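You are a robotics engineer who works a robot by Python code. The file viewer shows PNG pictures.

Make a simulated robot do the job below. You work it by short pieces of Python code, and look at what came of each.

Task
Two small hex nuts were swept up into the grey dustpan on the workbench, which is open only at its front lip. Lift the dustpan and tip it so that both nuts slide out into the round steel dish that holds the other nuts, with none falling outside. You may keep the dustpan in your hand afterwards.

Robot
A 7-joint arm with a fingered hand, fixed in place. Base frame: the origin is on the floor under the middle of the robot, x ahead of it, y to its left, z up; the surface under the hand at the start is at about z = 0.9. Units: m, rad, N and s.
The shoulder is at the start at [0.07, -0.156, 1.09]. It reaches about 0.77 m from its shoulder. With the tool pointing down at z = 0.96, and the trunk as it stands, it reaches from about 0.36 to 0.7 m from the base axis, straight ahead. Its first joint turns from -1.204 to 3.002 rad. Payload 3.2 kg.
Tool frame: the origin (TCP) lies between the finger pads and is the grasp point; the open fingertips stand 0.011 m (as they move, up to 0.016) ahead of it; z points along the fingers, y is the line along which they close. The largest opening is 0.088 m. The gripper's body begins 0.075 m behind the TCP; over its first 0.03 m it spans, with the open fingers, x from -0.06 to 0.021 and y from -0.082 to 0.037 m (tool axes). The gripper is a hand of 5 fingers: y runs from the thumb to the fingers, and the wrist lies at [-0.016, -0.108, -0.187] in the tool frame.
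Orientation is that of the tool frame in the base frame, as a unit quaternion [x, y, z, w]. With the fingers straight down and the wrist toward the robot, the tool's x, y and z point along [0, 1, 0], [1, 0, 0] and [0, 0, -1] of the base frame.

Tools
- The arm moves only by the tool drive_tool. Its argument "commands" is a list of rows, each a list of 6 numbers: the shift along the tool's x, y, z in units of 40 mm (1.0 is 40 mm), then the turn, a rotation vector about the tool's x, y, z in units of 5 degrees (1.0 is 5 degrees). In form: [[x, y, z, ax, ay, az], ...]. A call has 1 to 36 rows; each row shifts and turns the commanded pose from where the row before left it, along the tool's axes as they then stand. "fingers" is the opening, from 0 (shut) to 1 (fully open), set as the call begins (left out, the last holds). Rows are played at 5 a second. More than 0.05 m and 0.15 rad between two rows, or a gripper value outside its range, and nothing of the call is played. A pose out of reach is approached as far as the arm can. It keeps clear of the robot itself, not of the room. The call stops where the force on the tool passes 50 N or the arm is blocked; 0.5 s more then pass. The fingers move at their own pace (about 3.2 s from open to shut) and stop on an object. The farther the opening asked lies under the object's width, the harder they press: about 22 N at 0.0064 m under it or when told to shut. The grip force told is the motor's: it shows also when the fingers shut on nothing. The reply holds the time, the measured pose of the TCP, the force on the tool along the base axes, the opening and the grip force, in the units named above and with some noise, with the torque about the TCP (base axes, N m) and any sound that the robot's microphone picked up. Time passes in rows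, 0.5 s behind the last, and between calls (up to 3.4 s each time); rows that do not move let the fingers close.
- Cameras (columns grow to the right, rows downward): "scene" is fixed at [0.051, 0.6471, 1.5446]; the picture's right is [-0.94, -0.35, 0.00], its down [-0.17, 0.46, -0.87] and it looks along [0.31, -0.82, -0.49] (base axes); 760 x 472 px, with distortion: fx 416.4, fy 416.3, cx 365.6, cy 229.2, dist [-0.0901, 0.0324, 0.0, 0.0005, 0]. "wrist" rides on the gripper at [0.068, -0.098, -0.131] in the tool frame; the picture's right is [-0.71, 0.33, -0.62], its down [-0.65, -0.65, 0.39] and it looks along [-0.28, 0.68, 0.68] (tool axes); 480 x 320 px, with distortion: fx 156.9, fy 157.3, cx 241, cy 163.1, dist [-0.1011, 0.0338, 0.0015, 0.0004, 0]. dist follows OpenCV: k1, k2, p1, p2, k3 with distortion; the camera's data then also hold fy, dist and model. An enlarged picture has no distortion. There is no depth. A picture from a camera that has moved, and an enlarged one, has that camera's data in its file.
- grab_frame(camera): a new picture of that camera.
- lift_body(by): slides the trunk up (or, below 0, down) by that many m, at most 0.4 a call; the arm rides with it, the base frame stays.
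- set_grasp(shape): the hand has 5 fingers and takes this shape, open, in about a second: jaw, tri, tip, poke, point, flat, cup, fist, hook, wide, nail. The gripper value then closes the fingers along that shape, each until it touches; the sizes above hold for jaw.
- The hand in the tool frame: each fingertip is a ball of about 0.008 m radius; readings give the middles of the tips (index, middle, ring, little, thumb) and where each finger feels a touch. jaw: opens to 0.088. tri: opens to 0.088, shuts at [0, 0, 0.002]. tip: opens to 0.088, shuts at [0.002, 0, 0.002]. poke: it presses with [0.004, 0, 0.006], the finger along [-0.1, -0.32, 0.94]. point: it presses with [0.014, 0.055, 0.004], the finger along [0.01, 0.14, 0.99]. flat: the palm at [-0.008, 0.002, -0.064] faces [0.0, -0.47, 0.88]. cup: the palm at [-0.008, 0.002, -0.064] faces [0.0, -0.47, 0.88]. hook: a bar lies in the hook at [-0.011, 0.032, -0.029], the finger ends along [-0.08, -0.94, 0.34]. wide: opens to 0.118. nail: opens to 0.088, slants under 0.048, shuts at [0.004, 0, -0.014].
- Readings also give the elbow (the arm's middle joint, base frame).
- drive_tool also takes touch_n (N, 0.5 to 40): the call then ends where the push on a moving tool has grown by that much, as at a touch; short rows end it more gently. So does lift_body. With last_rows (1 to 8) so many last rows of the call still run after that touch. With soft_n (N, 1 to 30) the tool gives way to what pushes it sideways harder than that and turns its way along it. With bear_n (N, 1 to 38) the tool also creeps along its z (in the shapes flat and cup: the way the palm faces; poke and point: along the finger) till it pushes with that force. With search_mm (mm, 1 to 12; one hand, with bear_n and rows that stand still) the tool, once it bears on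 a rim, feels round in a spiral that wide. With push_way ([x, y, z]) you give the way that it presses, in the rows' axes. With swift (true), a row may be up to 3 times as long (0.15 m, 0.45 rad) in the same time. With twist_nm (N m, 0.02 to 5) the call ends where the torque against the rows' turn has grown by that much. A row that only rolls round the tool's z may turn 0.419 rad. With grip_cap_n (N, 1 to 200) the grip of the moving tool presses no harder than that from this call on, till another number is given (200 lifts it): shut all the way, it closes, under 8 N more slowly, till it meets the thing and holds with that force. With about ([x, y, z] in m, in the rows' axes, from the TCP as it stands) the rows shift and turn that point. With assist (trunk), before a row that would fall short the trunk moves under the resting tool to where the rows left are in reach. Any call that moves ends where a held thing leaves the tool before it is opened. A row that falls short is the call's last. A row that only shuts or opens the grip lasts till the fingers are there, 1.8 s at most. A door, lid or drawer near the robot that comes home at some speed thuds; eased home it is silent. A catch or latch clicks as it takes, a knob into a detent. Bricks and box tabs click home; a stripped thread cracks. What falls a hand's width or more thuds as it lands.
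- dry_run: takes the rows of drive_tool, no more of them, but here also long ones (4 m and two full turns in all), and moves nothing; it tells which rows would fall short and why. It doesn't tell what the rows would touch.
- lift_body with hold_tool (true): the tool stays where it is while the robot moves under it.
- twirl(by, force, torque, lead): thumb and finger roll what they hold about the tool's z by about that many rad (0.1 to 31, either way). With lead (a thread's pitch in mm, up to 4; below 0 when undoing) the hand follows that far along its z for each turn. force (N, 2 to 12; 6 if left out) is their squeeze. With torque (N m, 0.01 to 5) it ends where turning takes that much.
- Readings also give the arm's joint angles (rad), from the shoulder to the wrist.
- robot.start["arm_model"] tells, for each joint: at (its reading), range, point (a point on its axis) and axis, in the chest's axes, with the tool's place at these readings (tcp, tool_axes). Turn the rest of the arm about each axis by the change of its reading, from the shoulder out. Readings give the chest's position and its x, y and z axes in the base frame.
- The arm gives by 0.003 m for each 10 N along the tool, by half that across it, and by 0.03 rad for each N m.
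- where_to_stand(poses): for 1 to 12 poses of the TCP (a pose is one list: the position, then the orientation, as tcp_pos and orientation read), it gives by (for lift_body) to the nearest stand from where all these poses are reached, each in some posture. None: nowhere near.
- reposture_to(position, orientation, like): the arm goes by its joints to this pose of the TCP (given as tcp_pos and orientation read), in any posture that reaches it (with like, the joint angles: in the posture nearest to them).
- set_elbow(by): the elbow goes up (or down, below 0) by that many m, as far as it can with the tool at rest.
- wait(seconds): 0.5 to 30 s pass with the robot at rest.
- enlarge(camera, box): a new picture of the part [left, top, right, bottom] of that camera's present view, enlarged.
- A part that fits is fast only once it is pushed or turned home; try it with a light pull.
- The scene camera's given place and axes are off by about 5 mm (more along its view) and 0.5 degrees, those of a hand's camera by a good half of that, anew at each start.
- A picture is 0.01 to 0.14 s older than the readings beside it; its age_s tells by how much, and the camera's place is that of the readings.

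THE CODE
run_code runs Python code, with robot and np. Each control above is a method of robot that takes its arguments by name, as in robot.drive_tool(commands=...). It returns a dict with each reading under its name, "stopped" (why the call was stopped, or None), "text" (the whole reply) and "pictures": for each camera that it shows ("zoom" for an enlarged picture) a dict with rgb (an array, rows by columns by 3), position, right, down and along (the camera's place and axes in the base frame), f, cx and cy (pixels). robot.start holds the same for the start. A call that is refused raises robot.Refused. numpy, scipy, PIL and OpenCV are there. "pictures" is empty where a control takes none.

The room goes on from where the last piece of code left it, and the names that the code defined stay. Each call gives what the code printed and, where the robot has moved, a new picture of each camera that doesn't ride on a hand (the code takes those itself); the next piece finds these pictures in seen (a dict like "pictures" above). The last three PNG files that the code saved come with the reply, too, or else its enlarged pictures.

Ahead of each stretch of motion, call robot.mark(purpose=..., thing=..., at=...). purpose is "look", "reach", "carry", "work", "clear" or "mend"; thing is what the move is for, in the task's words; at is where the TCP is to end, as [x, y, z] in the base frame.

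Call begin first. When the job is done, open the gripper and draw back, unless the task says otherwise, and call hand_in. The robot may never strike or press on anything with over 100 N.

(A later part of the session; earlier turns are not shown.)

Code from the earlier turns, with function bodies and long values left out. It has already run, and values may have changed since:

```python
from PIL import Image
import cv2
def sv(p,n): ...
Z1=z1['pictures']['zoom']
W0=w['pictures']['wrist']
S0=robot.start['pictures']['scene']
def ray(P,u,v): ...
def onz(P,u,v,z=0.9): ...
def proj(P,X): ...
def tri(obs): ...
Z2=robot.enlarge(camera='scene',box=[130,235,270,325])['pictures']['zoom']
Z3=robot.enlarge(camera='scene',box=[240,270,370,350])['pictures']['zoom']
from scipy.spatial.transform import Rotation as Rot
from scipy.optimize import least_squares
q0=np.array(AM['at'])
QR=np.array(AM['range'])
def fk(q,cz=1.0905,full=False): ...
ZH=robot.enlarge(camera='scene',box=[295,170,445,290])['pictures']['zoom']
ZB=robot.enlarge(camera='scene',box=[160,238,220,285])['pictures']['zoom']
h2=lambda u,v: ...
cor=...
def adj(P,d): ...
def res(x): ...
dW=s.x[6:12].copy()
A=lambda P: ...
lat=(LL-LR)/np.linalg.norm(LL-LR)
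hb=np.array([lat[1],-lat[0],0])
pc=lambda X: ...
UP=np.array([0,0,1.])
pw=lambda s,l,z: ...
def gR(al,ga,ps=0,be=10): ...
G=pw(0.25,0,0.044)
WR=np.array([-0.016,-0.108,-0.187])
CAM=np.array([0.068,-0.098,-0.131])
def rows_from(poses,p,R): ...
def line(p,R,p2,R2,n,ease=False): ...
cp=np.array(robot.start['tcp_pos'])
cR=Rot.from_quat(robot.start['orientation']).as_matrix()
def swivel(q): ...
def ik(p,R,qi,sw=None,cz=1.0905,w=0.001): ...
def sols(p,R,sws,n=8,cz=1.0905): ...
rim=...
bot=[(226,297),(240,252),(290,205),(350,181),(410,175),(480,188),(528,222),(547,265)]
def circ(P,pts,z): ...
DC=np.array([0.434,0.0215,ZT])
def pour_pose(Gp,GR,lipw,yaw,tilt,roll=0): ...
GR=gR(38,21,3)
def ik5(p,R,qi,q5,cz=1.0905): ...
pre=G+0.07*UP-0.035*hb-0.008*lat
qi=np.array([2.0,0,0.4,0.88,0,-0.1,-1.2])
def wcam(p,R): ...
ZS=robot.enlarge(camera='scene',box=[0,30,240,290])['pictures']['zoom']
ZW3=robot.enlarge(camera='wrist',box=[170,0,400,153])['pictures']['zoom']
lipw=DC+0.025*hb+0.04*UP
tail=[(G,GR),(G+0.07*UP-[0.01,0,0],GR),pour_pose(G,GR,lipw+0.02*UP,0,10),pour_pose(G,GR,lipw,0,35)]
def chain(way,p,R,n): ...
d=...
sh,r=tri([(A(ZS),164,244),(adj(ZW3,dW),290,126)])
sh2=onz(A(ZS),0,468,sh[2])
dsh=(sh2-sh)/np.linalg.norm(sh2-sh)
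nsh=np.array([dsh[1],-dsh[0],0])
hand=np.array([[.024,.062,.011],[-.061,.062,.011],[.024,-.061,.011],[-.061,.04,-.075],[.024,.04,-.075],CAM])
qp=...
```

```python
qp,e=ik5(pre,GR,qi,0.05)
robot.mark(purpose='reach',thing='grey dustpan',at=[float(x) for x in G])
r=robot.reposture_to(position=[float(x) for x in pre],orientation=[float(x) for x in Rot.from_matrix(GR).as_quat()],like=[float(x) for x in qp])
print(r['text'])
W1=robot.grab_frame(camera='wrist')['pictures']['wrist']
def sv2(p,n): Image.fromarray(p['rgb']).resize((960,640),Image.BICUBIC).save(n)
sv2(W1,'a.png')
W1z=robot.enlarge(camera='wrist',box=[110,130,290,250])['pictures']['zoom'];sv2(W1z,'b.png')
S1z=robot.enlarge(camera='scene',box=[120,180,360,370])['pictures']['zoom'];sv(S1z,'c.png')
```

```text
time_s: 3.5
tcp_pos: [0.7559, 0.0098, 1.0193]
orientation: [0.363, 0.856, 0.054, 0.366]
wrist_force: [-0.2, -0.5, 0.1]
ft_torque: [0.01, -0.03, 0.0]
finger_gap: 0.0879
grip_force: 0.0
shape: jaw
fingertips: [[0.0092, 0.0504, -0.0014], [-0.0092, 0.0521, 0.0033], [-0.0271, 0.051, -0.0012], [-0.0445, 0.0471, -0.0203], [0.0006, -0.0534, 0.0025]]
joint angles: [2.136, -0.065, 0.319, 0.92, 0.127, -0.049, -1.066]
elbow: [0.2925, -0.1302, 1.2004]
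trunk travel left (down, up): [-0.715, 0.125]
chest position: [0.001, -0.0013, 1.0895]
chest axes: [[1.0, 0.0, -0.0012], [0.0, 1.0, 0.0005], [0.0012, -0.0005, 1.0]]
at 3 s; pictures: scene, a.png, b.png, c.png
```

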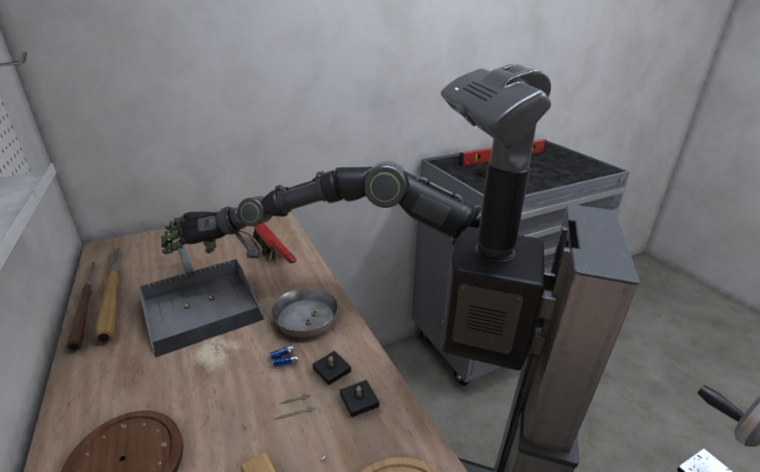

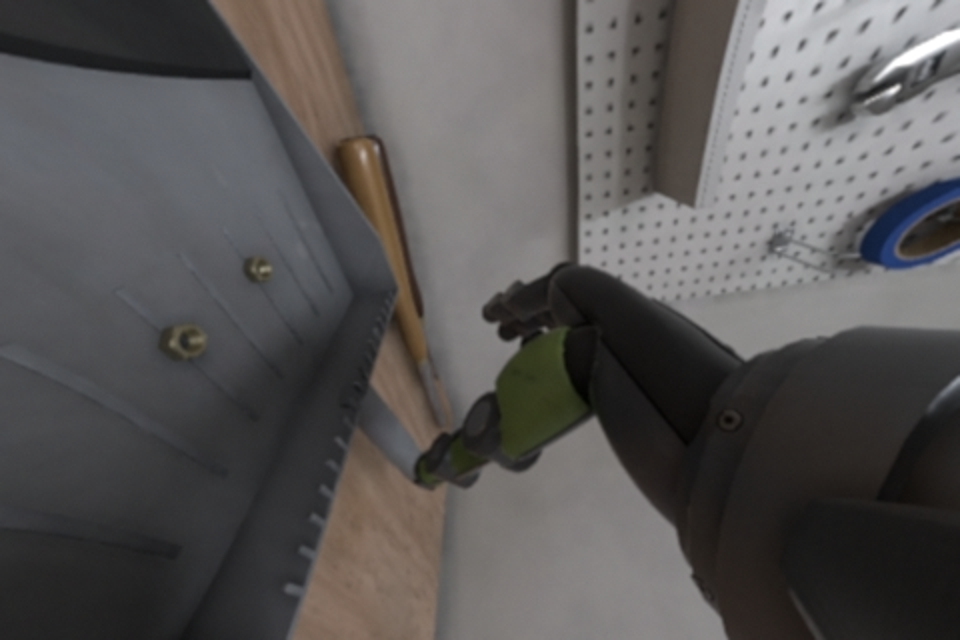

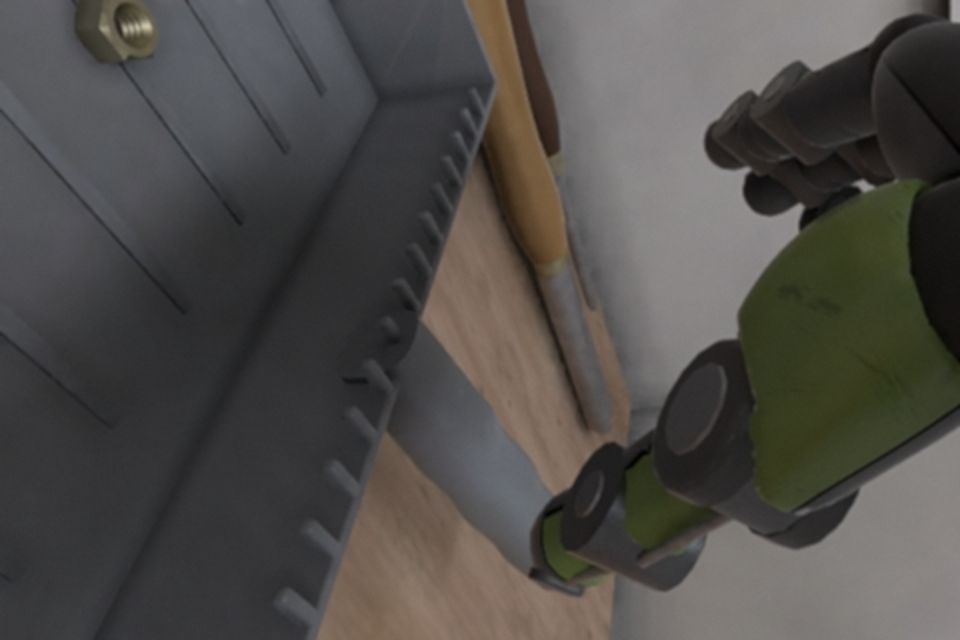

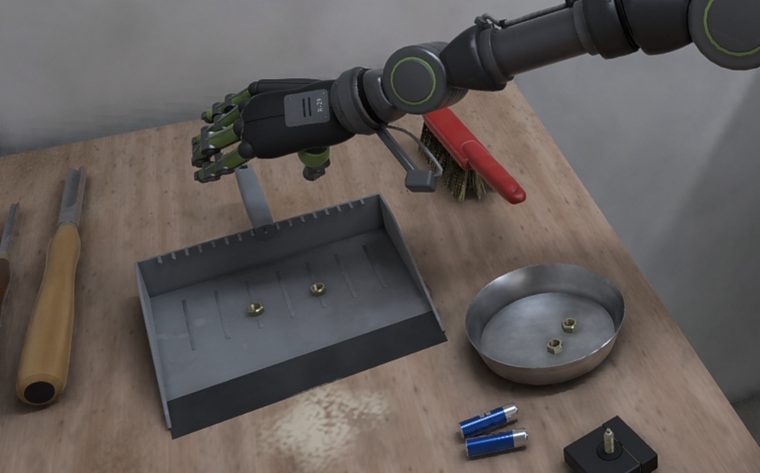

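```python
r1=r
P1=np.array(r['tcp_pos']);R1=Rot.from_quat(r['orientation']).as_matrix()
c2=[((Z2,316,365),(W1,*h2(259,269)),None),((Z2,448,324),(W1,*h2(184,342)),None),
((Z2,164,348),(W1z,*h2(322,94)),.003),((Z2,231,327),(W1z,*h2(286,152)),.003),((Z2,297,307),(W1z,*h2(241,222)),.003),((Z2,361,286),(W1z,*h2(186,310)),.003),((Z2,424,268),(W1z,*h2(113,423)),.003),((Z2,486,250),(W1,*h2(223,473)),.003),((Z2,546,231),(W1,*h2(178,552)),.003),
((Z2,328,406),(W1,*h2(224,229)),.003),((Z2,395,384),(W1,*h2(179,253)),.003),((Z2,462,363),(W1,*h2(118,291)),.003),((Z2,92,342),(W1z,*h2(380,99)),.002),((Z2,61,268),(W1z,*h2(496,82)),None),((Z2,338,202),(W1z,*h2(388,322)),None)]
allc=cor+c2
def res(x):
    r=list(x[:3]/0.004)+list(x[3:6]/0.006)+list(x[6:9]/0.0025)+list(x[9:12]/0.004)
    for i,(a,b,h) in enumerate(allc):
        X=x[13+3*i:16+3*i];Rt=cR if i<len(cor) else R1
        d=np.r_[Rt@x[6:9],Rt@x[9:12]]
        r+=list((proj(adj(a[0],x[:6]),X)[0]-a[1:])/1.3)+list((proj(adj(b[0],d),X)[0]-b[1:])/0.8)
        if h is not None:r.append((X[2]-x[12]-h)/0.001)
    return np.array(r)
x0=np.r_[np.zeros(12),0.91,np.concatenate([tri([a,b])[0] for a,b,h in allc])]
s=least_squares(res,x0,loss='soft_l1');print(s.x[:13],s.cost,np.sqrt(np.diag(np.linalg.inv(s.jac.T@s.jac)))[[12,-3,-2,-1]])
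for X in s.x[13:].reshape(-1,3)[5:]:print(X,pc(X))
dS2=s.x[:6].copy();dWt=s.x[6:12].copy()
AW=lambda P,Rt:adj(P,np.r_[Rt@dWt[:3],Rt@dWt[3:]])
tips=P1+np.array(r['fingertips'])@R1.T
print(proj(adj(S1z,dS2),tips),proj(AW(W1z,R1),tips)*2+.5)
S1h=robot.enlarge(camera='scene',box=[150,195,275,275])['pictures']['zoom']
im=S1h['rgb'].copy()
for u,v in proj(adj(S1h,dS2),np.vstack([tips,P1+R1@CAM])):cv2.circle(im,(int(round(u)),int(round(v))),int(.008*S1h['f']/1.0),(255,0,0),1)
Image.fromarray(im).save('a.png')
sv2(robot.enlarge(camera='wrist',box=[30,0,180,100])['pictures']['zoom'],'b.png')
```

```text
[-0.0014  0.0044 -0.0004  0.0053 -0.0092 -0.0005 -0.0012  0.0029 -0.0012
  0.0001 -0.0013  0.0011  0.9001] 8.37587918963225 [0.0031 0.0026 0.0025 0.0029]
[0.6814 0.2398 0.9011] [ 0.0112  0.1231 -0.0052]
[0.5301 0.0537 0.9008] [ 0.0119 -0.1167 -0.0055]
[0.4258 0.0334 0.9073] [-0.056  -0.1985  0.001 ]
[0.7272 0.0851 0.9082] [0.1446 0.0324 0.0018]
[0.6901 0.0383 0.9069] [ 0.1455 -0.0273  0.0006]
[0.81   0.095  0.9031] [ 0.2024  0.0925 -0.0033]
[0.7915 0.0717 0.9029] [ 0.2029  0.0628 -0.0034]
[0.7725 0.0484 0.9028] [ 0.2029  0.0327 -0.0035]
[0.7536 0.025  0.903 ] [ 0.2031  0.0026 -0.0033]
[0.7345 0.0018 0.9027] [ 0.203  -0.0274 -0.0037]
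[ 0.714  -0.0199  0.9033] [ 0.2009 -0.0572 -0.003 ]
[ 0.6962 -0.0439  0.9033] [ 0.2023 -0.087  -0.003 ]
[0.7079 0.1013 0.9028] [ 0.1194  0.0327 -0.0035]
[0.6882 0.079  0.9029] [ 0.1183  0.003  -0.0034]
[0.6695 0.0554 0.9026] [ 0.1188 -0.0271 -0.0037]
[0.8457 0.1036 0.9033] [ 0.2246  0.1218 -0.003 ]
[0.8479 0.1042 0.9472] [0.2259 0.1237 0.0409]
[0.7632 0.017  0.947 ] [0.2156 0.0025 0.0406]
[[206.4666 174.7519]
 [203.1283 159.4229]
 [204.9487 140.9744]
 [213.0815 116.689 ]
 [315.1297 172.4792]] [[729.0821 142.039 ]
 [767.2674 189.9617]
 [822.1873 228.4438]
 [916.5819 255.7288]
 [566.6487 551.2332]]
at 3 s; pictures: a.png, b.png
```

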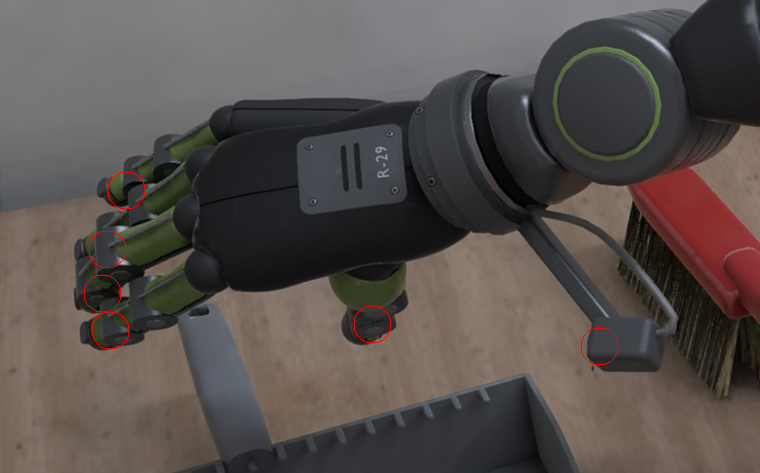

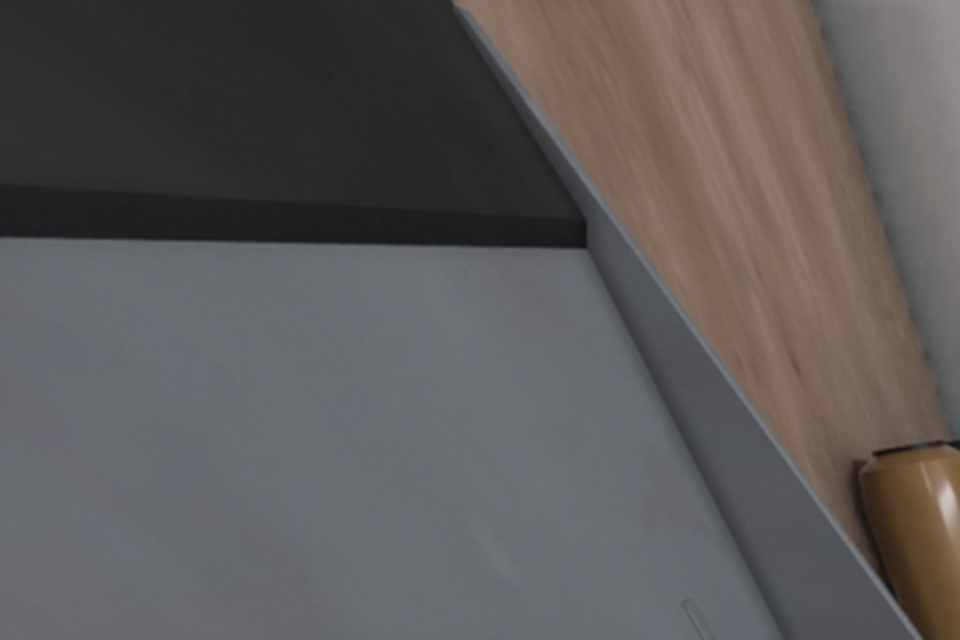

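```python
dS=dS2;ZT=0.900
LL=onz(A(Z1),134,402,ZT+.001);LR=onz(A(Z1),459,286,ZT+.001)
lat=(LL-LR)/np.linalg.norm(LL-LR);hb=np.array([lat[1],-lat[0],0]);LC=(LL+LR)/2;print(LC,np.linalg.norm(LL-LR),lat,hb)
def onl(P,u,v,l=0):
    o,d=ray(P,u,v);return pc(o+d*(l-(o-LC)@lat)/(d@lat))
Wz=AW(W1z,R1)
print('top',[onl(Wz,*h2(u,v)) for u,v in[(421,321),(460,368),(492,408),(523,455),(552,495)]])
print('bot',[onl(Wz,*h2(u,v)) for u,v in[(388,431),(420,469),(455,505),(490,540),(528,575)]])
print('rootface',onl(Wz,*h2(380,340)),'cam',pc(Wz['position']))
for z in (.04,.05,.055,.06,.065,.07,.08):print(z,[pc(onz(A(ZB),u,v,ZT+z)) for u,v in[(345,372),(429,362),(290,230),(378,205),(295,88)]])
Wl=AW(robot.enlarge(camera='wrist',box=[30,0,180,100])['pictures']['zoom'],R1)
for l in (.116,.118,.12):print('ridge',[onl(Wl,*h2(u,v),l) for u,v in[(587,248),(586,219),(455,8),(775,630)]])
print('bot',circ(A(Z3),bot,ZT+.002))
for z in (.025,.03,.035):print(z,circ(A(Z3),rim,ZT+z))
for X in s.x[13:].reshape(-1,3)[[8,9,-3,-2,-1]]:print(pc(X))
```

```text
[0.6055 0.1473 0.901 ] 0.239078266514815 [0.6365 0.7713 0.    ] [ 0.7713 -0.6365  0.    ]
top [array([0.2059, 0.    , 0.0548]), array([0.2251, 0.    , 0.0574]), array([0.2433, 0.    , 0.0596]), array([ 0.2672, -0.    ,  0.0607]), array([ 0.2905, -0.    ,  0.0625])]
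bot [array([0.2482, 0.    , 0.028 ]), array([ 0.2685, -0.    ,  0.029 ]), array([0.2903, 0.    , 0.0314]), array([0.3142, 0.    , 0.0344]), array([ 0.3414, -0.    ,  0.0388])]
rootface [0.2108 0.     0.0423] cam [ 0.0723 -0.1244  0.1432]
0.04 [array([0.2152, 0.01  , 0.04  ]), array([ 0.2087, -0.0092,  0.04  ]), array([0.2917, 0.0118, 0.04  ]), array([ 0.2924, -0.0107,  0.04  ]), array([ 0.3684, -0.0009,  0.04  ])]
0.05 [array([0.1992, 0.0104, 0.05  ]), array([ 0.1929, -0.0085,  0.05  ]), array([0.2745, 0.0122, 0.05  ]), array([ 0.2752, -0.01  ,  0.05  ]), array([ 0.3499, -0.0003,  0.05  ])]
0.055 [array([0.1912, 0.0107, 0.055 ]), array([ 0.1849, -0.0081,  0.055 ]), array([0.2659, 0.0124, 0.055 ]), array([ 0.2665, -0.0096,  0.055 ]), array([ 0.3407, -0.    ,  0.055 ])]
0.06 [array([0.1832, 0.0109, 0.06  ]), array([ 0.177 , -0.0078,  0.06  ]), array([0.2573, 0.0126, 0.06  ]), array([ 0.2579, -0.0092,  0.06  ]), array([0.3314, 0.0003, 0.06  ])]
0.065 [array([0.1753, 0.0111, 0.065 ]), array([ 0.1691, -0.0074,  0.065 ]), array([0.2487, 0.0128, 0.065 ]), array([ 0.2493, -0.0088,  0.065 ]), array([0.3222, 0.0006, 0.065 ])]
0.07 [array([0.1673, 0.0113, 0.07  ]), array([ 0.1611, -0.007 ,  0.07  ]), array([0.24 , 0.013, 0.07 ]), array([ 0.2407, -0.0085,  0.07  ]), array([0.3129, 0.0009, 0.07  ])]
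0.08 [array([0.1513, 0.0117, 0.08  ]), array([ 0.1453, -0.0063,  0.08  ]), array([0.2228, 0.0133, 0.08  ]), array([ 0.2234, -0.0077,  0.08  ]), array([0.2944, 0.0014, 0.08  ])]
ridge [array([0.0459, 0.116 , 0.0065]), array([0.0419, 0.116 , 0.0092]), array([0.0126, 0.116 , 0.0049]), array([0.1205, 0.116 , 0.0047])]
ridge [array([0.0457, 0.118 , 0.0054]), array([0.0416, 0.118 , 0.0081]), array([0.0121, 0.118 , 0.0038]), array([0.1209, 0.118 , 0.0035])]
ridge [array([0.0455, 0.12  , 0.0042]), array([0.0414, 0.12  , 0.007 ]), array([0.0116, 0.12  , 0.0026]), array([0.1213, 0.12  , 0.0023])]
bot (array([0.442 , 0.0156, 0.0632]), np.float64(0.0005580186360115424))
0.025 (array([0.4445, 0.011 , 0.0753]), np.float64(0.000987026074408745))
0.03 (array([0.4413, 0.0161, 0.0747]), np.float64(0.0009790560764561113))
0.035 (array([0.4381, 0.0213, 0.0741]), np.float64(0.0009710860785995812))
[0.1335 0.0295 0.0082]
[ 0.1346 -0.0303  0.0069]
[0.2131 0.1192 0.0033]
[0.2143 0.121  0.0472]
[ 0.2046 -0.0001  0.047 ]
at 3 s; pictures: 059_zoom.png
```

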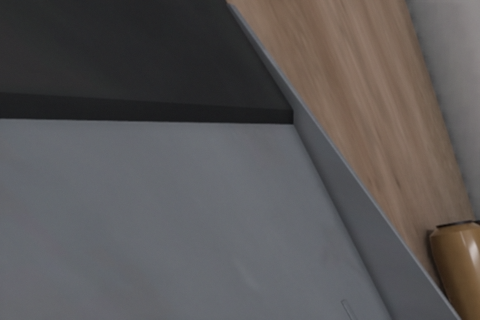

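```python
def totool(P,p,R):
    Q=dict(P);Q['position']=R.T@(P['position']-p)
    for k in('right','down','along'):Q[k]=R.T@P[k]
    return Q
TH=totool(A(ZH),cp,cR);TW=totool(Wz,P1,R1);TS=totool(A(S1h),P1,R1)
print('tips in ZH',proj(TH,np.array(r1['fingertips'])))
print('J1face',tri([(TH,403,318),(TW,*h2(695,408))]));print('J2face',tri([(TH,425,387),(TW,*h2(589,493))]))
print('PIPface',tri([(TH,183,313),(TW,*h2(783,80))]));print('DIPface',tri([(TH,170,354),(TW,*h2(738,109))]))
print('MCP',tri([(TH,213,222),(TS,207,268)]));print('thumbbase',tri([(TH,372,215),(TW,*h2(930,330))]))
def onx(P,u,v,x):
    o,d=ray(P,u,v);return o+d*(x-o[0])/d[0]
print([onx(TH,u,v,0.005) for u,v in[(332,235),(425,240),(372,300),(445,285),(408,305),(430,378)]])
print('cambox',tri([(TH,553,162),(TS,625,345)]),TH['f'],TH['position'],TS['f'],TS['position'])
print('ring',tri([(TH,490,70),(TS,460,155)]))
for d in (0.54,0.545,0.548,0.551,0.553):
    R=gR(30,30,8,5);g=pw(.25,0,.0435);w=g+R@WR;v=np.r_[w[:2]-[0.0709,-0.1561],0];n=np.linalg.norm(v);g=g+v/n*(d-n)
    print(n,d,robot.dry_run(commands=rows_from(line(P1,R1,g,R,8),P1,R1))['text'].split('\n')[0])
```

```text
tips in ZH [[175.1022 355.5839]
 [192.924  340.2888]
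 [214.3666 308.1097]
 [239.1706 247.4101]
 [443.3389 405.1995]]
J1face (array([ 0.0114, -0.0409, -0.0393]), [array([-1.7, -1.5]), array([-1.6,  2. ])])
J2face (array([ 0.0066, -0.0477, -0.0084]), [array([-1.5, -0.8]), array([-0.9,  1.6])])
PIPface (array([ 0.0182,  0.0417, -0.0305]), [array([-2.6, -7. ]), array([-5.4,  2.6])])
DIPface (array([ 0.0156,  0.05  , -0.0089]), [array([-2.8, -6. ]), array([-4.2,  2.4])])
MCP (array([ 0.011 ,  0.0291, -0.0646]), [array([ 2.3, -1.7]), array([-2. ,  1.7])])
thumbbase (array([-0.0018, -0.0254, -0.0697]), [array([0.1, 0.6]), array([ 0.9, -0.3])])
[array([ 0.005 , -0.0129, -0.0633]), array([ 0.005 , -0.0471, -0.0677]), array([ 0.005 , -0.0276, -0.0396]), array([ 0.005 , -0.0546, -0.0512]), array([ 0.005 , -0.0411, -0.0403]), array([ 0.005 , -0.0496, -0.0114])]
cambox (array([ 0.0703, -0.1057, -0.1381]), [array([-0.3,  0. ]), array([ 0.1, -0.3])]) 1631.6 [ 0.4672 -0.1996 -0.3414] 2400.4 [ 0.4471  0.2464 -0.9621]
ring (array([-0.021 , -0.0578, -0.1195]), [array([-9.2,  5.6]), array([ 7.9, -5.2])])
0.5494448027886396 0.54 every row is in reach
0.5494448027886396 0.545 every row is in reach
0.5494448027886396 0.548 every row is in reach
0.5494448027886396 0.551 every row is in reach
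0.5494448027886396 0.553 every row is in reach
at 3 s; pictures: scene
```

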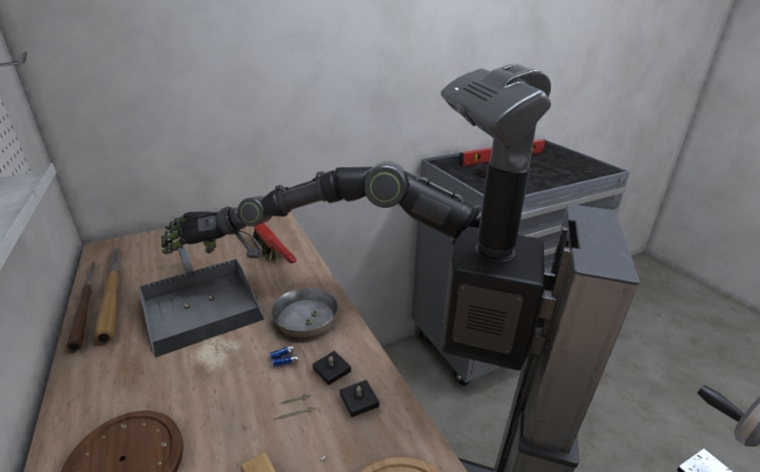

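```python
def handpts(gap):
    k=(0.088-gap)/2
    ch={'thumb':[([0,-.029,-.068],.018,0.15),([0,-.040,-.05],.015,.35),([0,-.041,-.039],.013,.5),([-.001,-.049,-.010],.0105,.87),([0,-.053,.002],.009,1)],
        'index':[([.011,.029,-.065],.011,0),([.01,.042,-.030],.010,-.53),([.009,.05,-.009],.009,-.87),([.009,.05,0],.008,-1)],
        'palm':[([.008,.02,-.07],.014,0),([.004,-.04,-.10],.018,0),([-.016,-.066,-.122],.034,0),([-.016,-.108,-.187],.04,0)],
        'cam':[([.0703,-.1057,-.138],.017,0),([.0705,-.106,-.139],.017,0)]}
    o={}
    for n,c in ch.items():
        P=np.array([np.r_[np.array(p)+[0,k*f,0],r] for p,r,f in c])
        o[n]=np.vstack([np.linspace(P[i],P[i+1],5) for i in range(len(P)-1)])
    return o
wallh=lambda s:np.minimum(0.047,0.004+0.043*s/0.165)
wp=[[.214,l,z] for l in np.arange(-.12,.121,.003) for z in np.arange(.002,.0471,.003)]+[[s_,-.12,z] for s_ in np.arange(0,.215,.003) for z in np.linspace(0,wallh(s_),8)]+[[.205,l,.047] for l in np.arange(-.1,.101,.003)]
from scipy.spatial import cKDTree
KD=cKDTree(np.array([pw(*p) for p in wp]))
def clear(p,R,gap):
    o={}
    for n,P in handpts(gap).items():
        X=p+P[:,:3]@R.T
        o[n]=round(float(np.minimum(KD.query(X)[0],X[:,2]-ZT).__sub__(P[:,3]).min()),4)
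    return o
print('wall knee',onl(AW(W1,R1),*h2(379,235),.12))
out=[]
for s_ in (.238,.242,.246,.25,.254):
  for al in (20,25,30,35,40):
    for ga in (20,25,30,35,40):
      for ps in (0,4,8):
        R=gR(al,ga,ps,5);g=pw(s_,0,.0435+(s_-.25)*.087)+R@[0,0,.002];w=g+R@WR
        d=np.linalg.norm(w[:2]-[0.0709,-0.1561]);c=clear(g,R,.04);c2=clear(g,R,.022)
        m=min(min(c.values()),min(c2.values()))
        if d<.5505 and m>.002:print(s_,al,ga,ps,round(d,4),round(w[2],3),c)
```

```text
wall knee [0.1605 0.12   0.0479]
0.254 40 25 4 0.5505 1.035 {'thumb': 0.0032, 'index': 0.0169, 'palm': 0.0302, 'cam': 0.0022}
at 3 s; pictures: none, as the robot has not moved
```

```python
out=[]
for s_ in (.246,.25,.254,.258,.262):
  for al in (20,24,28,32,36,40):
    for ga in (20,24,28,32,36):
      for ps in (0,6,12,18):
        R=gR(al,ga,ps,5);g=pw(s_,0,.0435+(s_-.25)*.087);w=g+R@WR
        d=np.linalg.norm(w[:2]-[0.0709,-0.1561])
        if d>.5505:continue
        c=clear(g,R,.04);c2=clear(g,R,.022)
        out.append((min(min(c.values()),min(c2.values())),s_,al,ga,ps,round(d,4),round(w[2],3),c))
for ps in (0,6,12,18):
  for o in sorted([o for o in out if o[4]==ps],key=lambda o:-o[0])[:6]:print(*o)
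```

```text
0.004 0.25 36 28 0 0.5505 1.034 {'thumb': 0.004, 'index': 0.0152, 'palm': 0.0272, 'cam': 0.006}
0.0035 0.25 40 24 0 0.5495 1.039 {'thumb': 0.0035, 'index': 0.0128, 'palm': 0.0319, 'cam': 0.005}
0.0018 0.25 32 36 0 0.5493 1.014 {'thumb': 0.0018, 'index': 0.0179, 'palm': 0.0138, 'cam': 0.0034}
0.0017 0.246 32 32 0 0.5498 1.027 {'thumb': 0.0017, 'index': 0.014, 'palm': 0.0218, 'cam': 0.0081}
0.0015 0.246 36 28 0 0.5478 1.034 {'thumb': 0.0015, 'index': 0.012, 'palm': 0.0269, 'cam': 0.0065}
0.0012 0.246 40 24 0 0.5469 1.039 {'thumb': 0.0012, 'index': 0.01, 'palm': 0.0316, 'cam': 0.0056}
0.0039 0.254 36 28 6 0.5489 1.034 {'thumb': 0.0039, 'index': 0.0198, 'palm': 0.0288, 'cam': 0.0054}
0.0037 0.254 40 24 6 0.55 1.04 {'thumb': 0.0037, 'index': 0.0173, 'palm': 0.034, 'cam': 0.0083}
0.0032 0.254 32 32 6 0.5489 1.028 {'thumb': 0.004, 'index': 0.0218, 'palm': 0.023, 'cam': 0.0032}
0.0024 0.254 28 36 6 0.5503 1.019 {'thumb': 0.0043, 'index': 0.0236, 'palm': 0.0169, 'cam': 0.0024}
0.0016 0.246 28 32 6 0.5488 1.032 {'thumb': 0.0016, 'index': 0.0165, 'palm': 0.0249, 'cam': 0.0117}
0.0015 0.246 32 28 6 0.5483 1.039 {'thumb': 0.0015, 'index': 0.0147, 'palm': 0.031, 'cam': 0.0136}
0.0041 0.254 28 32 12 0.5491 1.032 {'thumb': 0.0041, 'index': 0.0246, 'palm': 0.0265, 'cam': 0.0127}
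0.004 0.258 36 28 12 0.55 1.035 {'thumb': 0.004, 'index': 0.0243, 'palm': 0.0313, 'cam': 0.0138}
0.0038 0.254 24 36 12 0.549 1.023 {'thumb': 0.0038, 'index': 0.0262, 'palm': 0.0194, 'cam': 0.008}
0.0038 0.258 32 32 12 0.5479 1.028 {'thumb': 0.0038, 'index': 0.0263, 'palm': 0.0246, 'cam': 0.008}
0.0034 0.262 36 32 12 0.5474 1.023 {'thumb': 0.0034, 'index': 0.0276, 'palm': 0.0227, 'cam': 0.0057}
0.0034 0.262 40 28 12 0.55 1.029 {'thumb': 0.0034, 'index': 0.0253, 'palm': 0.0292, 'cam': 0.0119}
0.0064 0.262 24 36 18 0.5497 1.024 {'thumb': 0.0064, 'index': 0.0341, 'palm': 0.021, 'cam': 0.0128}
0.0042 0.258 28 32 18 0.5493 1.033 {'thumb': 0.0042, 'index': 0.0294, 'palm': 0.0286, 'cam': 0.0212}
0.0041 0.254 24 32 18 0.5497 1.037 {'thumb': 0.0041, 'index': 0.0275, 'palm': 0.0296, 'cam': 0.024}
0.0039 0.262 32 32 18 0.5496 1.028 {'thumb': 0.0039, 'index': 0.0308, 'palm': 0.0275, 'cam': 0.02}
0.0036 0.254 20 36 18 0.5481 1.027 {'thumb': 0.0036, 'index': 0.0288, 'palm': 0.0216, 'cam': 0.0167}
0.0036 0.258 24 36 18 0.5471 1.024 {'thumb': 0.0036, 'index': 0.031, 'palm': 0.0207, 'cam': 0.0134}
at 3 s; pictures: none, as the robot has not moved
```

```python
b0=onz(A(Z1),477,123,ZT);b1=onz(A(Z1),427,63,ZT);print(b0,b1)
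db=(b0-b1)/np.linalg.norm(b0-b1);nb=np.array([-db[1],db[0],0]);print(db,nb)
for z in (.05,.06,.07,.08):print(z,[(np.round([(X-b0)@db,(X-b0)@nb],3),X[:2]) for X in [onz(A(Z1),u,v,ZT+z) for u,v in[(440,6),(543,108)]]])
h3=np.cos(np.radians(5))*hb+np.sin(np.radians(5))*UP
tp=np.array([[.009,.019,.001],[-.01,.019,.003],[-.028,.019,0],[-.044,.019,-.013],[0,-.02,.002]])
for s_,al,ga,ps,dz,dy in [(.25,28,32,12,.004,0),(.25,32,28,10,.004,0),(.248,30,30,10,.004,0),(.25,26,33,14,.004,0),(.25,24,33,18,.004,0),(.248,33,29,6,.005,0),(.249,30,31,10,.005,0)]:
    R=gR(al,ga,ps,5);c0=pw(s_,0,.0435+(s_-.25)*.087);g=c0+R@[0,dy,dz];w=g+R@WR
    ht=R.T@h3;n=np.cross([0,1,0],ht);n/=np.linalg.norm(n)
    print(s_,al,ga,ps,np.linalg.norm(w[:2]-[0.0709,-0.1561]).round(4),w[2].round(3),'obl',np.degrees(np.arctan2(ht[2],-ht[0])).round(),'skew',np.degrees(np.arcsin(ht[1])).round(),(tp+[0,dy,dz])@n,clear(g,R,.04))
```

```text
[ 0.6431 -0.1541  0.9   ] [ 0.7549 -0.2351  0.9   ]
[-0.8097  0.5868  0.    ] [-0.5868 -0.8097  0.    ]
0.05 [(array([-0.16,  0.03]), array([ 0.755, -0.272])), (array([0.085, 0.036]), array([ 0.5529, -0.1333]))]
0.06 [(array([-0.141,  0.024]), array([ 0.7431, -0.2565])), (array([0.1 , 0.03]), array([ 0.5445, -0.1201]))]
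0.07 [(array([-0.122,  0.019]), array([ 0.7312, -0.241 ])), (array([0.114, 0.025]), array([ 0.536 , -0.1069]))]
0.08 [(array([-0.104,  0.013]), array([ 0.7194, -0.2254])), (array([0.129, 0.019]), array([ 0.5275, -0.0937]))]
0.25 28 32 12 0.549 1.029 obl 29.0 skew 10.0 [ 0.0088  0.0012 -0.0102 -0.0294  0.0052] {'thumb': 0.0003, 'index': 0.0211, 'palm': 0.0235, 'cam': 0.0104}
0.25 32 28 10 0.5512 1.037 obl 32.0 skew 9.0 [ 0.009   0.0007 -0.0113 -0.0307  0.0051] {'thumb': 0.0013, 'index': 0.0188, 'palm': 0.0298, 'cam': 0.0129}
0.248 30 30 10 0.5493 1.033 obl 30.0 skew 9.0 [ 0.0088  0.0011 -0.0105 -0.0298  0.0052] {'thumb': 0.0, 'index': 0.018, 'palm': 0.0263, 'cam': 0.011}
0.25 26 33 14 0.5485 1.028 obl 29.0 skew 12.0 [ 0.0087  0.0014 -0.0099 -0.029   0.0053] {'thumb': -0.0, 'index': 0.0223, 'palm': 0.0226, 'cam': 0.0123}
0.25 24 33 18 0.5482 1.03 obl 29.0 skew 15.0 [ 0.0087  0.0013 -0.01   -0.0291  0.0053] {'thumb': -0.0005, 'index': 0.024, 'palm': 0.0244, 'cam': 0.0196}
0.248 33 29 6 0.5504 1.032 obl 31.0 skew 5.0 [ 0.0098  0.0017 -0.0101 -0.0294  0.006 ] {'thumb': 0.0001, 'index': 0.0158, 'palm': 0.0251, 'cam': 0.0049}
0.249 30 31 10 0.5494 1.029 obl 30.0 skew 9.0 [ 0.0097  0.0019 -0.0097 -0.029   0.0061] {'thumb': -0.0003, 'index': 0.019, 'palm': 0.0236, 'cam': 0.0077}
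at 3 s; pictures: none, as the robot has not moved
```

```python
GR=gR(30,30.5,11,5);G=pw(.251,0,.0436)+GR@[0,-.001,.003]
w=G+GR@WR;print(np.linalg.norm(w[:2]-[0.0709,-0.1561]),w,[clear(G+z*UP,GR,.042) for z in(0,.01,.03)])
Gu=G+0.052*UP
cmd=[pre.copy(),Rot.from_quat(r1['orientation']).as_matrix()]
rows=rows_from(line(*cmd,Gu,GR,7,True),*cmd)
d=robot.dry_run(commands=rows);print(d['text'])
def pose(r):return np.array(r['tcp_pos']),Rot.from_quat(r['orientation']).as_matrix()
if 'every row' in d['text']:
    robot.mark(purpose='reach',thing='grey dustpan',at=[float(x) for x in G])
    r=robot.drive_tool(commands=rows,fingers=0.48);cmd=[Gu,GR];print(r['text']);print(Gu)
    p,R=pose(r);print(Rot.from_matrix(R@GR.T).as_rotvec())
    W2z=robot.enlarge(camera='wrist',box=[160,135,310,235])['pictures']['zoom'];sv2(W2z,'a.png')
    S2h=robot.enlarge(camera='scene',box=[150,215,275,295])['pictures']['zoom'];sv(S2h,'b.png')
```

```text
0.5487598472726606 [ 0.6134 -0.0732  1.0319] [{'thumb': 0.0008, 'index': 0.0208, 'palm': 0.0257, 'cam': 0.0105}, {'thumb': 0.009, 'index': 0.0276, 'palm': 0.0354, 'cam': 0.02}, {'thumb': 0.023, 'index': 0.0401, 'palm': 0.0551, 'cam': 0.0391}]
every row is in reach
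fingertips at the last pose, as now bent (base frame): [[0.828, 0.023, 1.014], [0.84, 0.009, 1.021], [0.843, -0.006, 1.031], [0.835, -0.021, 1.051], [0.768, -0.044, 0.965]]
time_s: 5.3
tcp_pos: [0.801, -0.0133, 0.9916]
orientation: [0.438, 0.825, 0.124, 0.333]
wrist_force: [0.3, 0.6, -0.4]
ft_torque: [0.04, 0.01, -0.04]
finger_gap: 0.0413
grip_force: 0.1
shape: jaw
fingertips: [[0.0089, 0.0295, 0.0037], [-0.0101, 0.0292, 0.0034], [-0.0278, 0.0289, -0.0002], [-0.0437, 0.0287, -0.0134], [0.0, -0.0288, 0.0032]]
joint angles: [1.798, -0.049, 0.428, 0.466, 0.147, -0.117, -1.056]
elbow: [0.3163, -0.1296, 1.1184]
joints allow a turn about the tool's z of: [0.349, 0.0]
trunk travel left (down, up): [-0.715, 0.125]
chest position: [0.0013, -0.0015, 1.0895]
chest axes: [[1.0, 0.0, -0.0015], [0.0, 1.0, 0.0006], [0.0015, -0.0006, 1.0]]
[ 0.8005 -0.0133  0.9929]
[-0.0042  0.0097  0.0016]
at 5 s; pictures: scene, a.png, b.png
```

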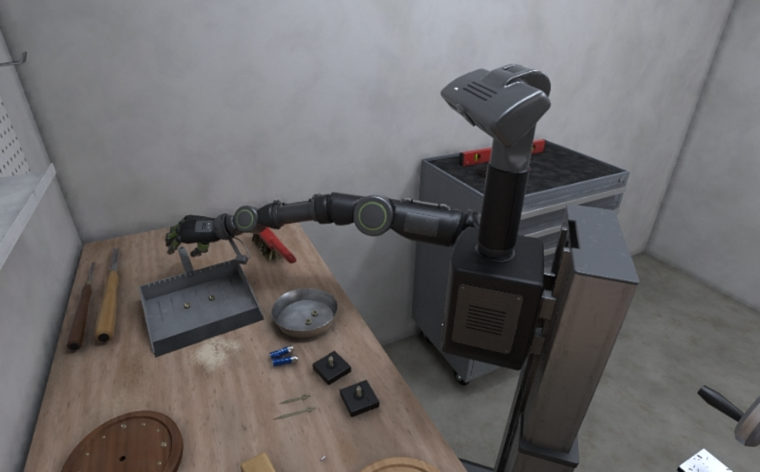

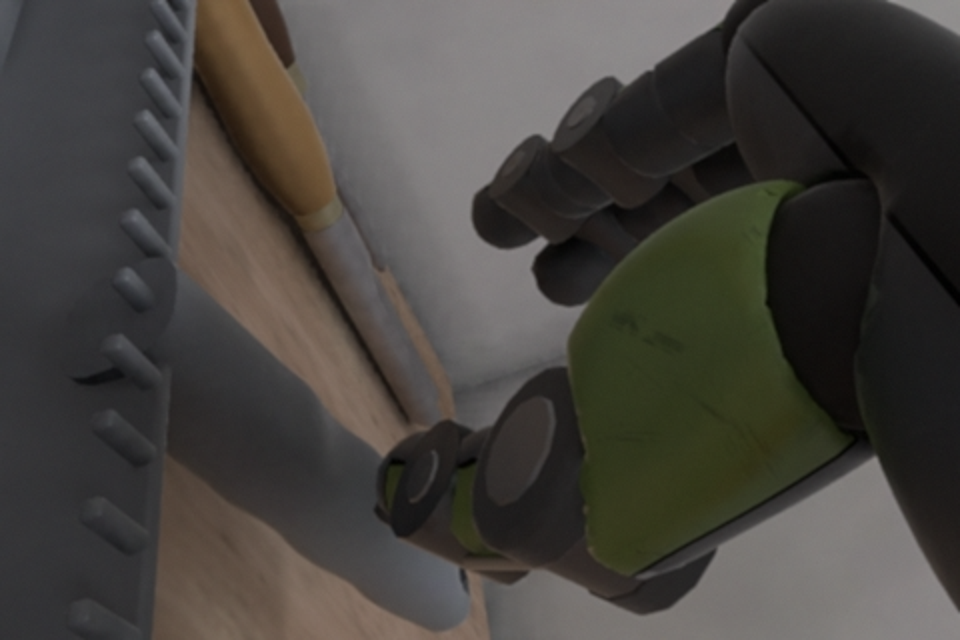

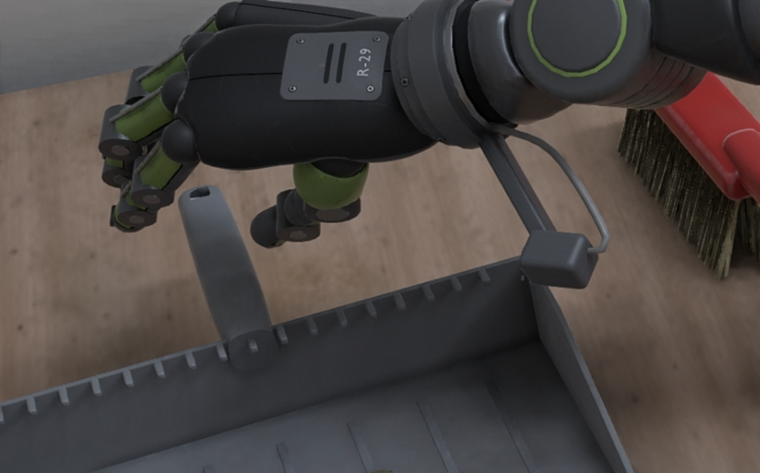

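```python
r2=r;P2,R2=pose(r)
Wz2=AW(W2z,R2)
X,e=tri([(Wz2,*h2(127,282)),(A(S2h),252,344),(Wz,*h2(388,322))]);print(pc(X),e)
print('top',[onl(Wz2,*h2(u,v)) for u,v in[(182,272),(250,335),(315,392),(375,452)]])
print('bot',[onl(Wz2,*h2(u,v)) for u,v in[(168,456),(235,502),(300,548),(365,594)]])
print('end',onl(Wz2,*h2(462,622)))
tips=P2+np.array(r['fingertips'])@R2.T
print([pc(t) for t in tips]);print(proj(Wz2,tips)*2+.5)
im=S2h['rgb'].copy()
for dz,c in((0,(255,0,0)),(-.05,(0,255,0))):
  for u,v in proj(A(S2h),np.vstack([tips,P2+R2@[.0703,-.1057,-.138]])+dz*UP):cv2.circle(im,(int(round(u)),int(round(v))),int(.008*S2h['f']/1.1),c,1)
Image.fromarray(im).save('a.png')
for dz in(.046,.048,.05,.052):print(dz,clear(P2-dz*UP,R2,.0413))
```

```text
[0.2059 0.0004 0.0466] [array([ 0.5, -1.2]), array([0.3, 0.8]), array([0.4, 0.9])]
top [array([ 0.2077, -0.    ,  0.0542]), array([0.2257, 0.    , 0.0562]), array([0.2452, 0.    , 0.0589]), array([0.2688, 0.    , 0.0609])]
bot [array([0.2489, 0.    , 0.029 ]), array([0.2696, 0.    , 0.0315]), array([ 0.2938, -0.    ,  0.0341]), array([0.3226, 0.    , 0.0372])]
end [0.3535 0.     0.0511]
[array([0.2514, 0.0305, 0.0996]), array([0.2667, 0.0231, 0.108 ]), array([0.2791, 0.015 , 0.1184]), array([0.2846, 0.0043, 0.1352]), array([ 0.2513, -0.0231,  0.0749])]
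[[509.6006 218.1979]
 [575.4195 277.4131]
 [645.0586 325.5472]
 [743.2835 355.0219]
 [429.5873 497.1365]]
0.046 {'thumb': 0.0055, 'index': 0.0242, 'palm': 0.0317, 'cam': 0.0165}
0.048 {'thumb': 0.0038, 'index': 0.0228, 'palm': 0.0298, 'cam': 0.0147}
0.05 {'thumb': 0.0022, 'index': 0.0215, 'palm': 0.0278, 'cam': 0.0128}
0.052 {'thumb': 0.0006, 'index': 0.0201, 'palm': 0.0259, 'cam': 0.0109}
at 5 s; pictures: a.png
```

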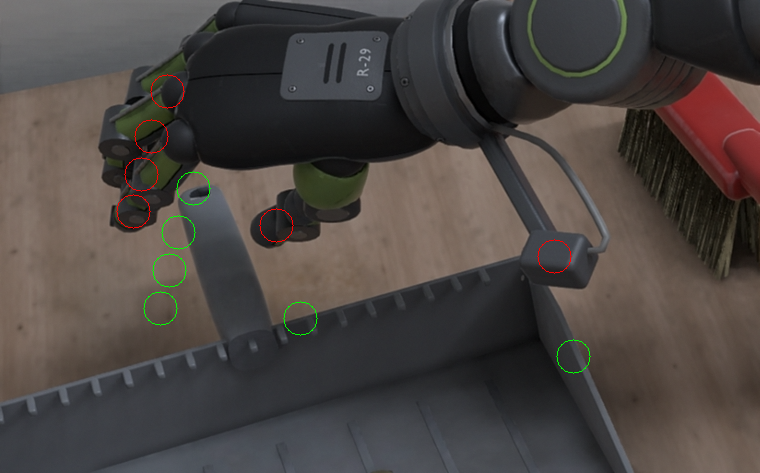

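```python
robot.mark(purpose='reach',thing='grey dustpan',at=[float(x) for x in P2-0.05*UP])
r=robot.lift_body(by=-0.05,touch_n=4);print(r['stopped'],r['text'])
p,R=pose(r)
W3=robot.grab_frame(camera='wrist')['pictures']['wrist'];sv2(W3,'a.png')
if r['stopped'] is None and abs(p[2]-(P2[2]-.05))<0.0025:
    r=robot.drive_tool(commands=[[0]*6]*6,fingers=0.0);print(r['text'])
W4=robot.grab_frame(camera='wrist')['pictures']['wrist'];sv2(W4,'b.png')
S4=robot.enlarge(camera='scene',box=[120,220,360,380])['pictures']['zoom'];sv(S4,'c.png')
```

```text
the force on the tool changed by as much as was asked; the commanded pose is now the measured one time_s: 9.0
tcp_pos: [0.7997, -0.014, 0.9456]
orientation: [0.438, 0.826, 0.123, 0.333]
wrist_force: [0.4, 0.4, 2.1]
ft_torque: [-0.04, 0.07, 0.01]
finger_gap: 0.0423
grip_force: 0.0
shape: jaw
fingertips: [[0.0089, 0.0295, 0.0037], [-0.0101, 0.0292, 0.0034], [-0.0278, 0.0289, -0.0002], [-0.0444, 0.0302, -0.0127], [0.0, -0.0288, 0.0032]]
touch: [-, -, -, -, [0.0102, -0.0467, -0.0389]]
joint angles: [1.785, -0.038, 0.48, 0.454, -0.012, -0.122, -0.953]
elbow: [0.3167, -0.1318, 1.0732]
trunk travel left (down, up): [-0.669, 0.171]
chest position: [0.0005, -0.0017, 1.0452]
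chest axes: [[1.0, 0.0, -0.0011], [0.0, 1.0, 0.0006], [0.0011, -0.0006, 1.0]]
stopped: the force on the tool changed by as much as was asked; the commanded pose is now the measured one
at 9 s; pictures: scene, a.png, b.png, c.png
```

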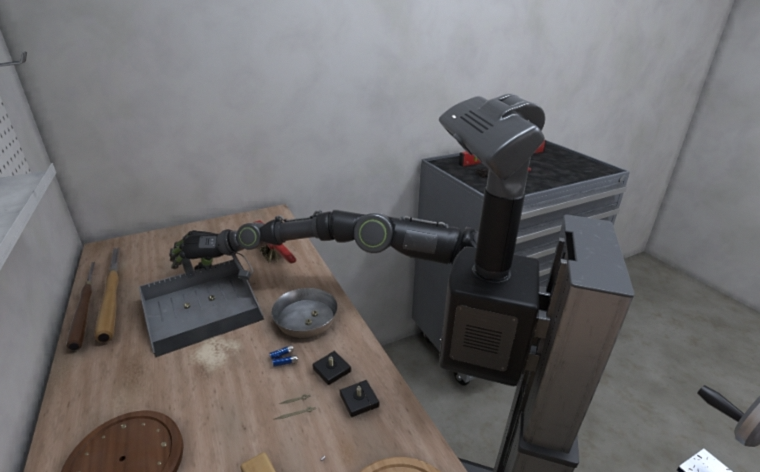

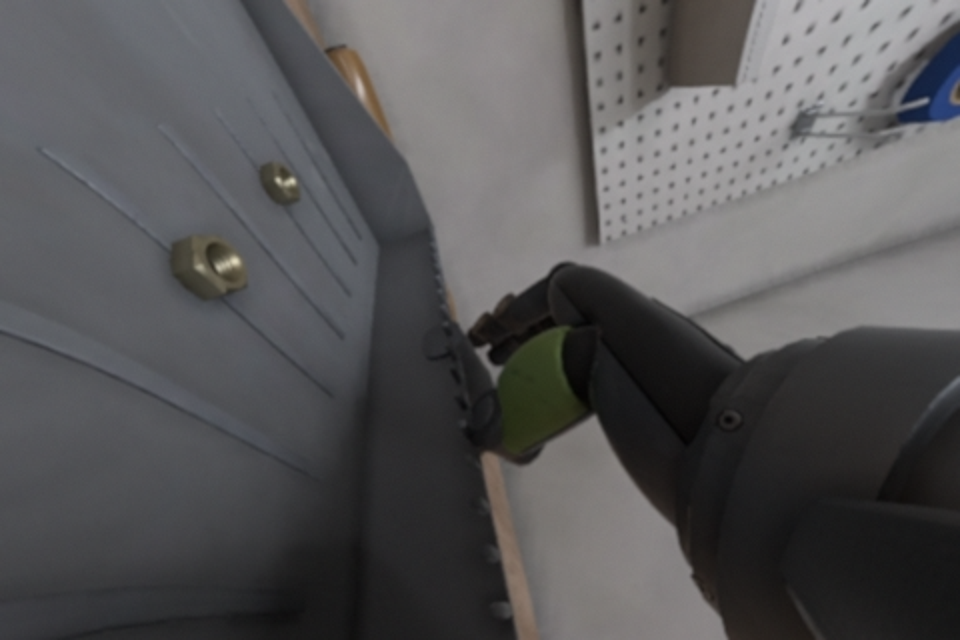

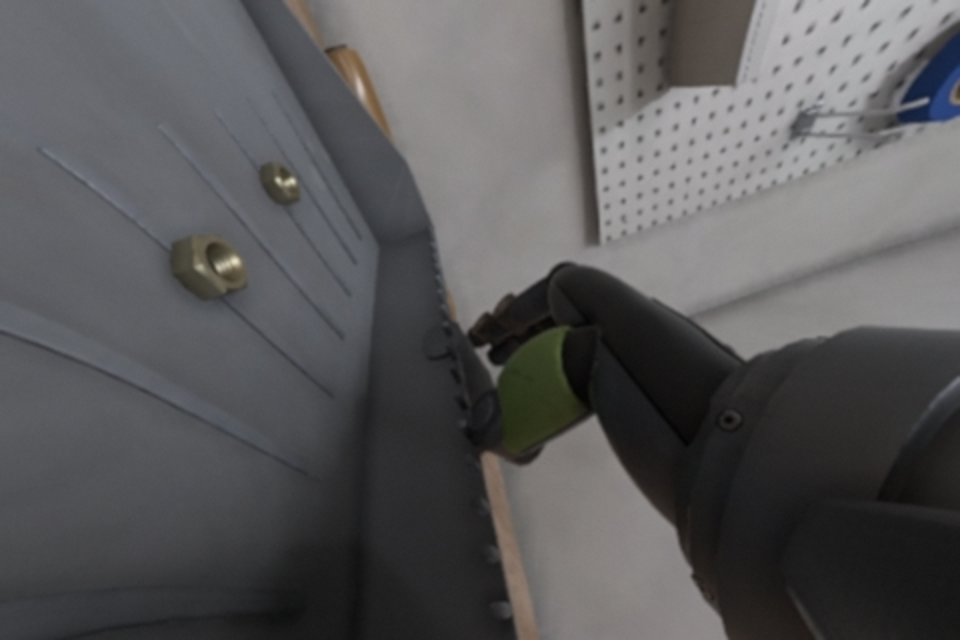

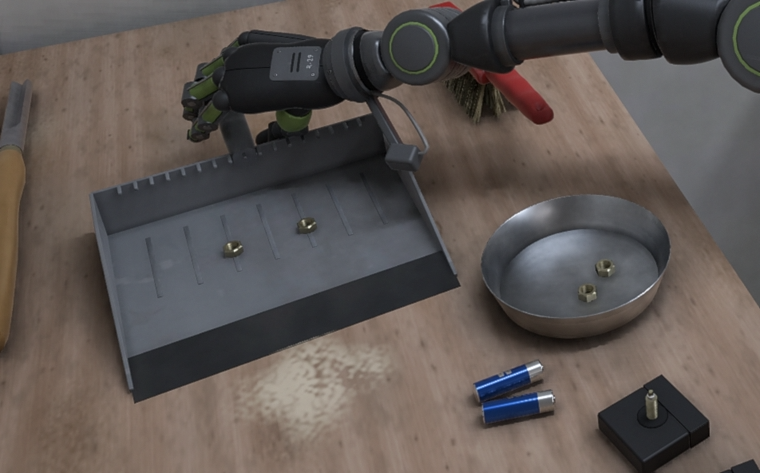

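```python
r3=r;P3,R3=pose(r)
print('touch',pc(P3+R3@[0.0102,-0.0467,-0.0389]),'tcp',pc(P3),clear(P3,R3,.042))
print([pc(P3+R3@t) for t in np.array(r['fingertips'])])
def contacts(p,R):
    o=[]
    for t,sg in zip(np.array(r3['fingertips']),(-1,-1,-1,-1,1)):
        res=None
        for y in np.arange(0,abs(t[1])-.008,.0002):
            c=pc(p+R@(t+[0,sg*y,0]));dz=c[2]-(.044+(c[0]-.25)*.085)
            if np.hypot(c[1],dz)<.0195:res=(round(t[1]+sg*y,4),round(np.degrees(np.arctan2(dz,abs(c[1])))));break
        o.append(res)
    return str(o).replace('np.float64','')
for ds,dz,dl in((0,0,0),(.004,-.002,-.001),(.005,-.003,-.001),(.006,-.004,-.0015)):
    p=P3+ds*hb+dz*UP+dl*lat;print(ds,dz,np.linalg.norm((p+R3@WR)[:2]-[0.0705,-0.157]).round(4),contacts(p,R3),clear(p,R3,.042))
```

```text
touch [ 0.2165 -0.0509  0.0471] tcp [ 0.2524 -0.0008  0.0456] {'thumb': 0.0052, 'index': 0.0238, 'palm': 0.0317, 'cam': 0.0167}
[array([0.2508, 0.0292, 0.0535]), array([0.2662, 0.0218, 0.062 ]), array([0.2785, 0.0137, 0.0723]), array([0.2852, 0.0043, 0.0897]), array([ 0.2507, -0.0245,  0.029 ])]
0 0 0.5496 [((0.0177), 11), ((0.021), 41), ((0.0153), 84), None, ((-0.0194), -33)] {'thumb': 0.0052, 'index': 0.0238, 'palm': 0.0317, 'cam': 0.0167}
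0.004 -0.002 0.5515 [((0.0193), 6), ((0.0234), 36), ((0.0193), 77), None, ((-0.0172), -37)] {'thumb': 0.0058, 'index': 0.0254, 'palm': 0.0296, 'cam': 0.0136}
0.005 -0.003 0.5522 [((0.0193), 3), ((0.024), 33), ((0.0207), 73), None, ((-0.0164), -40)] {'thumb': 0.0056, 'index': 0.0254, 'palm': 0.0286, 'cam': 0.0124}
0.006 -0.004 0.5525 [((0.0199), 1), ((0.025), 31), ((0.0225), 70), None, ((-0.0152), -42)] {'thumb': 0.0054, 'index': 0.0255, 'palm': 0.0275, 'cam': 0.0111}
at 9 s; pictures: none, as the robot has not moved
```

```python
G=P3+.0035*hb-.002*UP-.0015*lat;GR=R3
robot.mark(purpose='reach',thing='grey dustpan',at=[float(x) for x in G])
rows=rows_from([(P3+.002*hb-.001*lat,R3),(P3+.0035*hb-.0015*lat-.001*UP,R3),(G,R3)],P3,R3)+[[0]*6]*6
r=robot.drive_tool(commands=rows,fingers=0.0);print(r['text']);cmd=[G.copy(),GR.copy()]
W4=robot.grab_frame(camera='wrist')['pictures']['wrist'];sv2(W4,'b.png')
S4=robot.enlarge(camera='scene',box=[120,220,360,380])['pictures']['zoom'];sv(S4,'c.png')
```

```text
time_s: 11.2
tcp_pos: [0.8009, -0.0166, 0.9428]
orientation: [0.438, 0.826, 0.123, 0.333]
wrist_force: [-0.2, 0.7, 0.7]
mean force: [0.05, 0.32, 0.68]
ft_torque: [-0.12, 0.13, -0.06]
finger_gap: 0.0238
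grip_force: 22.1
shape: jaw
fingertips: [[0.0093, 0.015, 0.0025], [-0.0092, 0.022, 0.0034], [-0.0281, 0.0191, 0.0007], [-0.0436, 0.0184, -0.0118], [-0.0003, -0.0199, 0.0012]]
touch: [[0.0079, 0.0129, -0.0103], [-0.0122, 0.0168, 0.0006], [-0.0252, 0.0205, 0.0078], -, [-0.0006, -0.0152, 0.0036]]
joint angles: [1.77, -0.033, 0.494, 0.435, -0.016, -0.131, -0.969]
elbow: [0.3189, -0.1339, 1.0725]
joints allow a turn about the tool's z of: [0.175, 0.0]
trunk travel left (down, up): [-0.669, 0.171]
chest position: [0.0007, -0.0015, 1.045]
chest axes: [[1.0, 0.0, -0.0014], [0.0, 1.0, 0.0004], [0.0014, -0.0004, 1.0]]
at 11 s; pictures: scene, b.png, c.png
```

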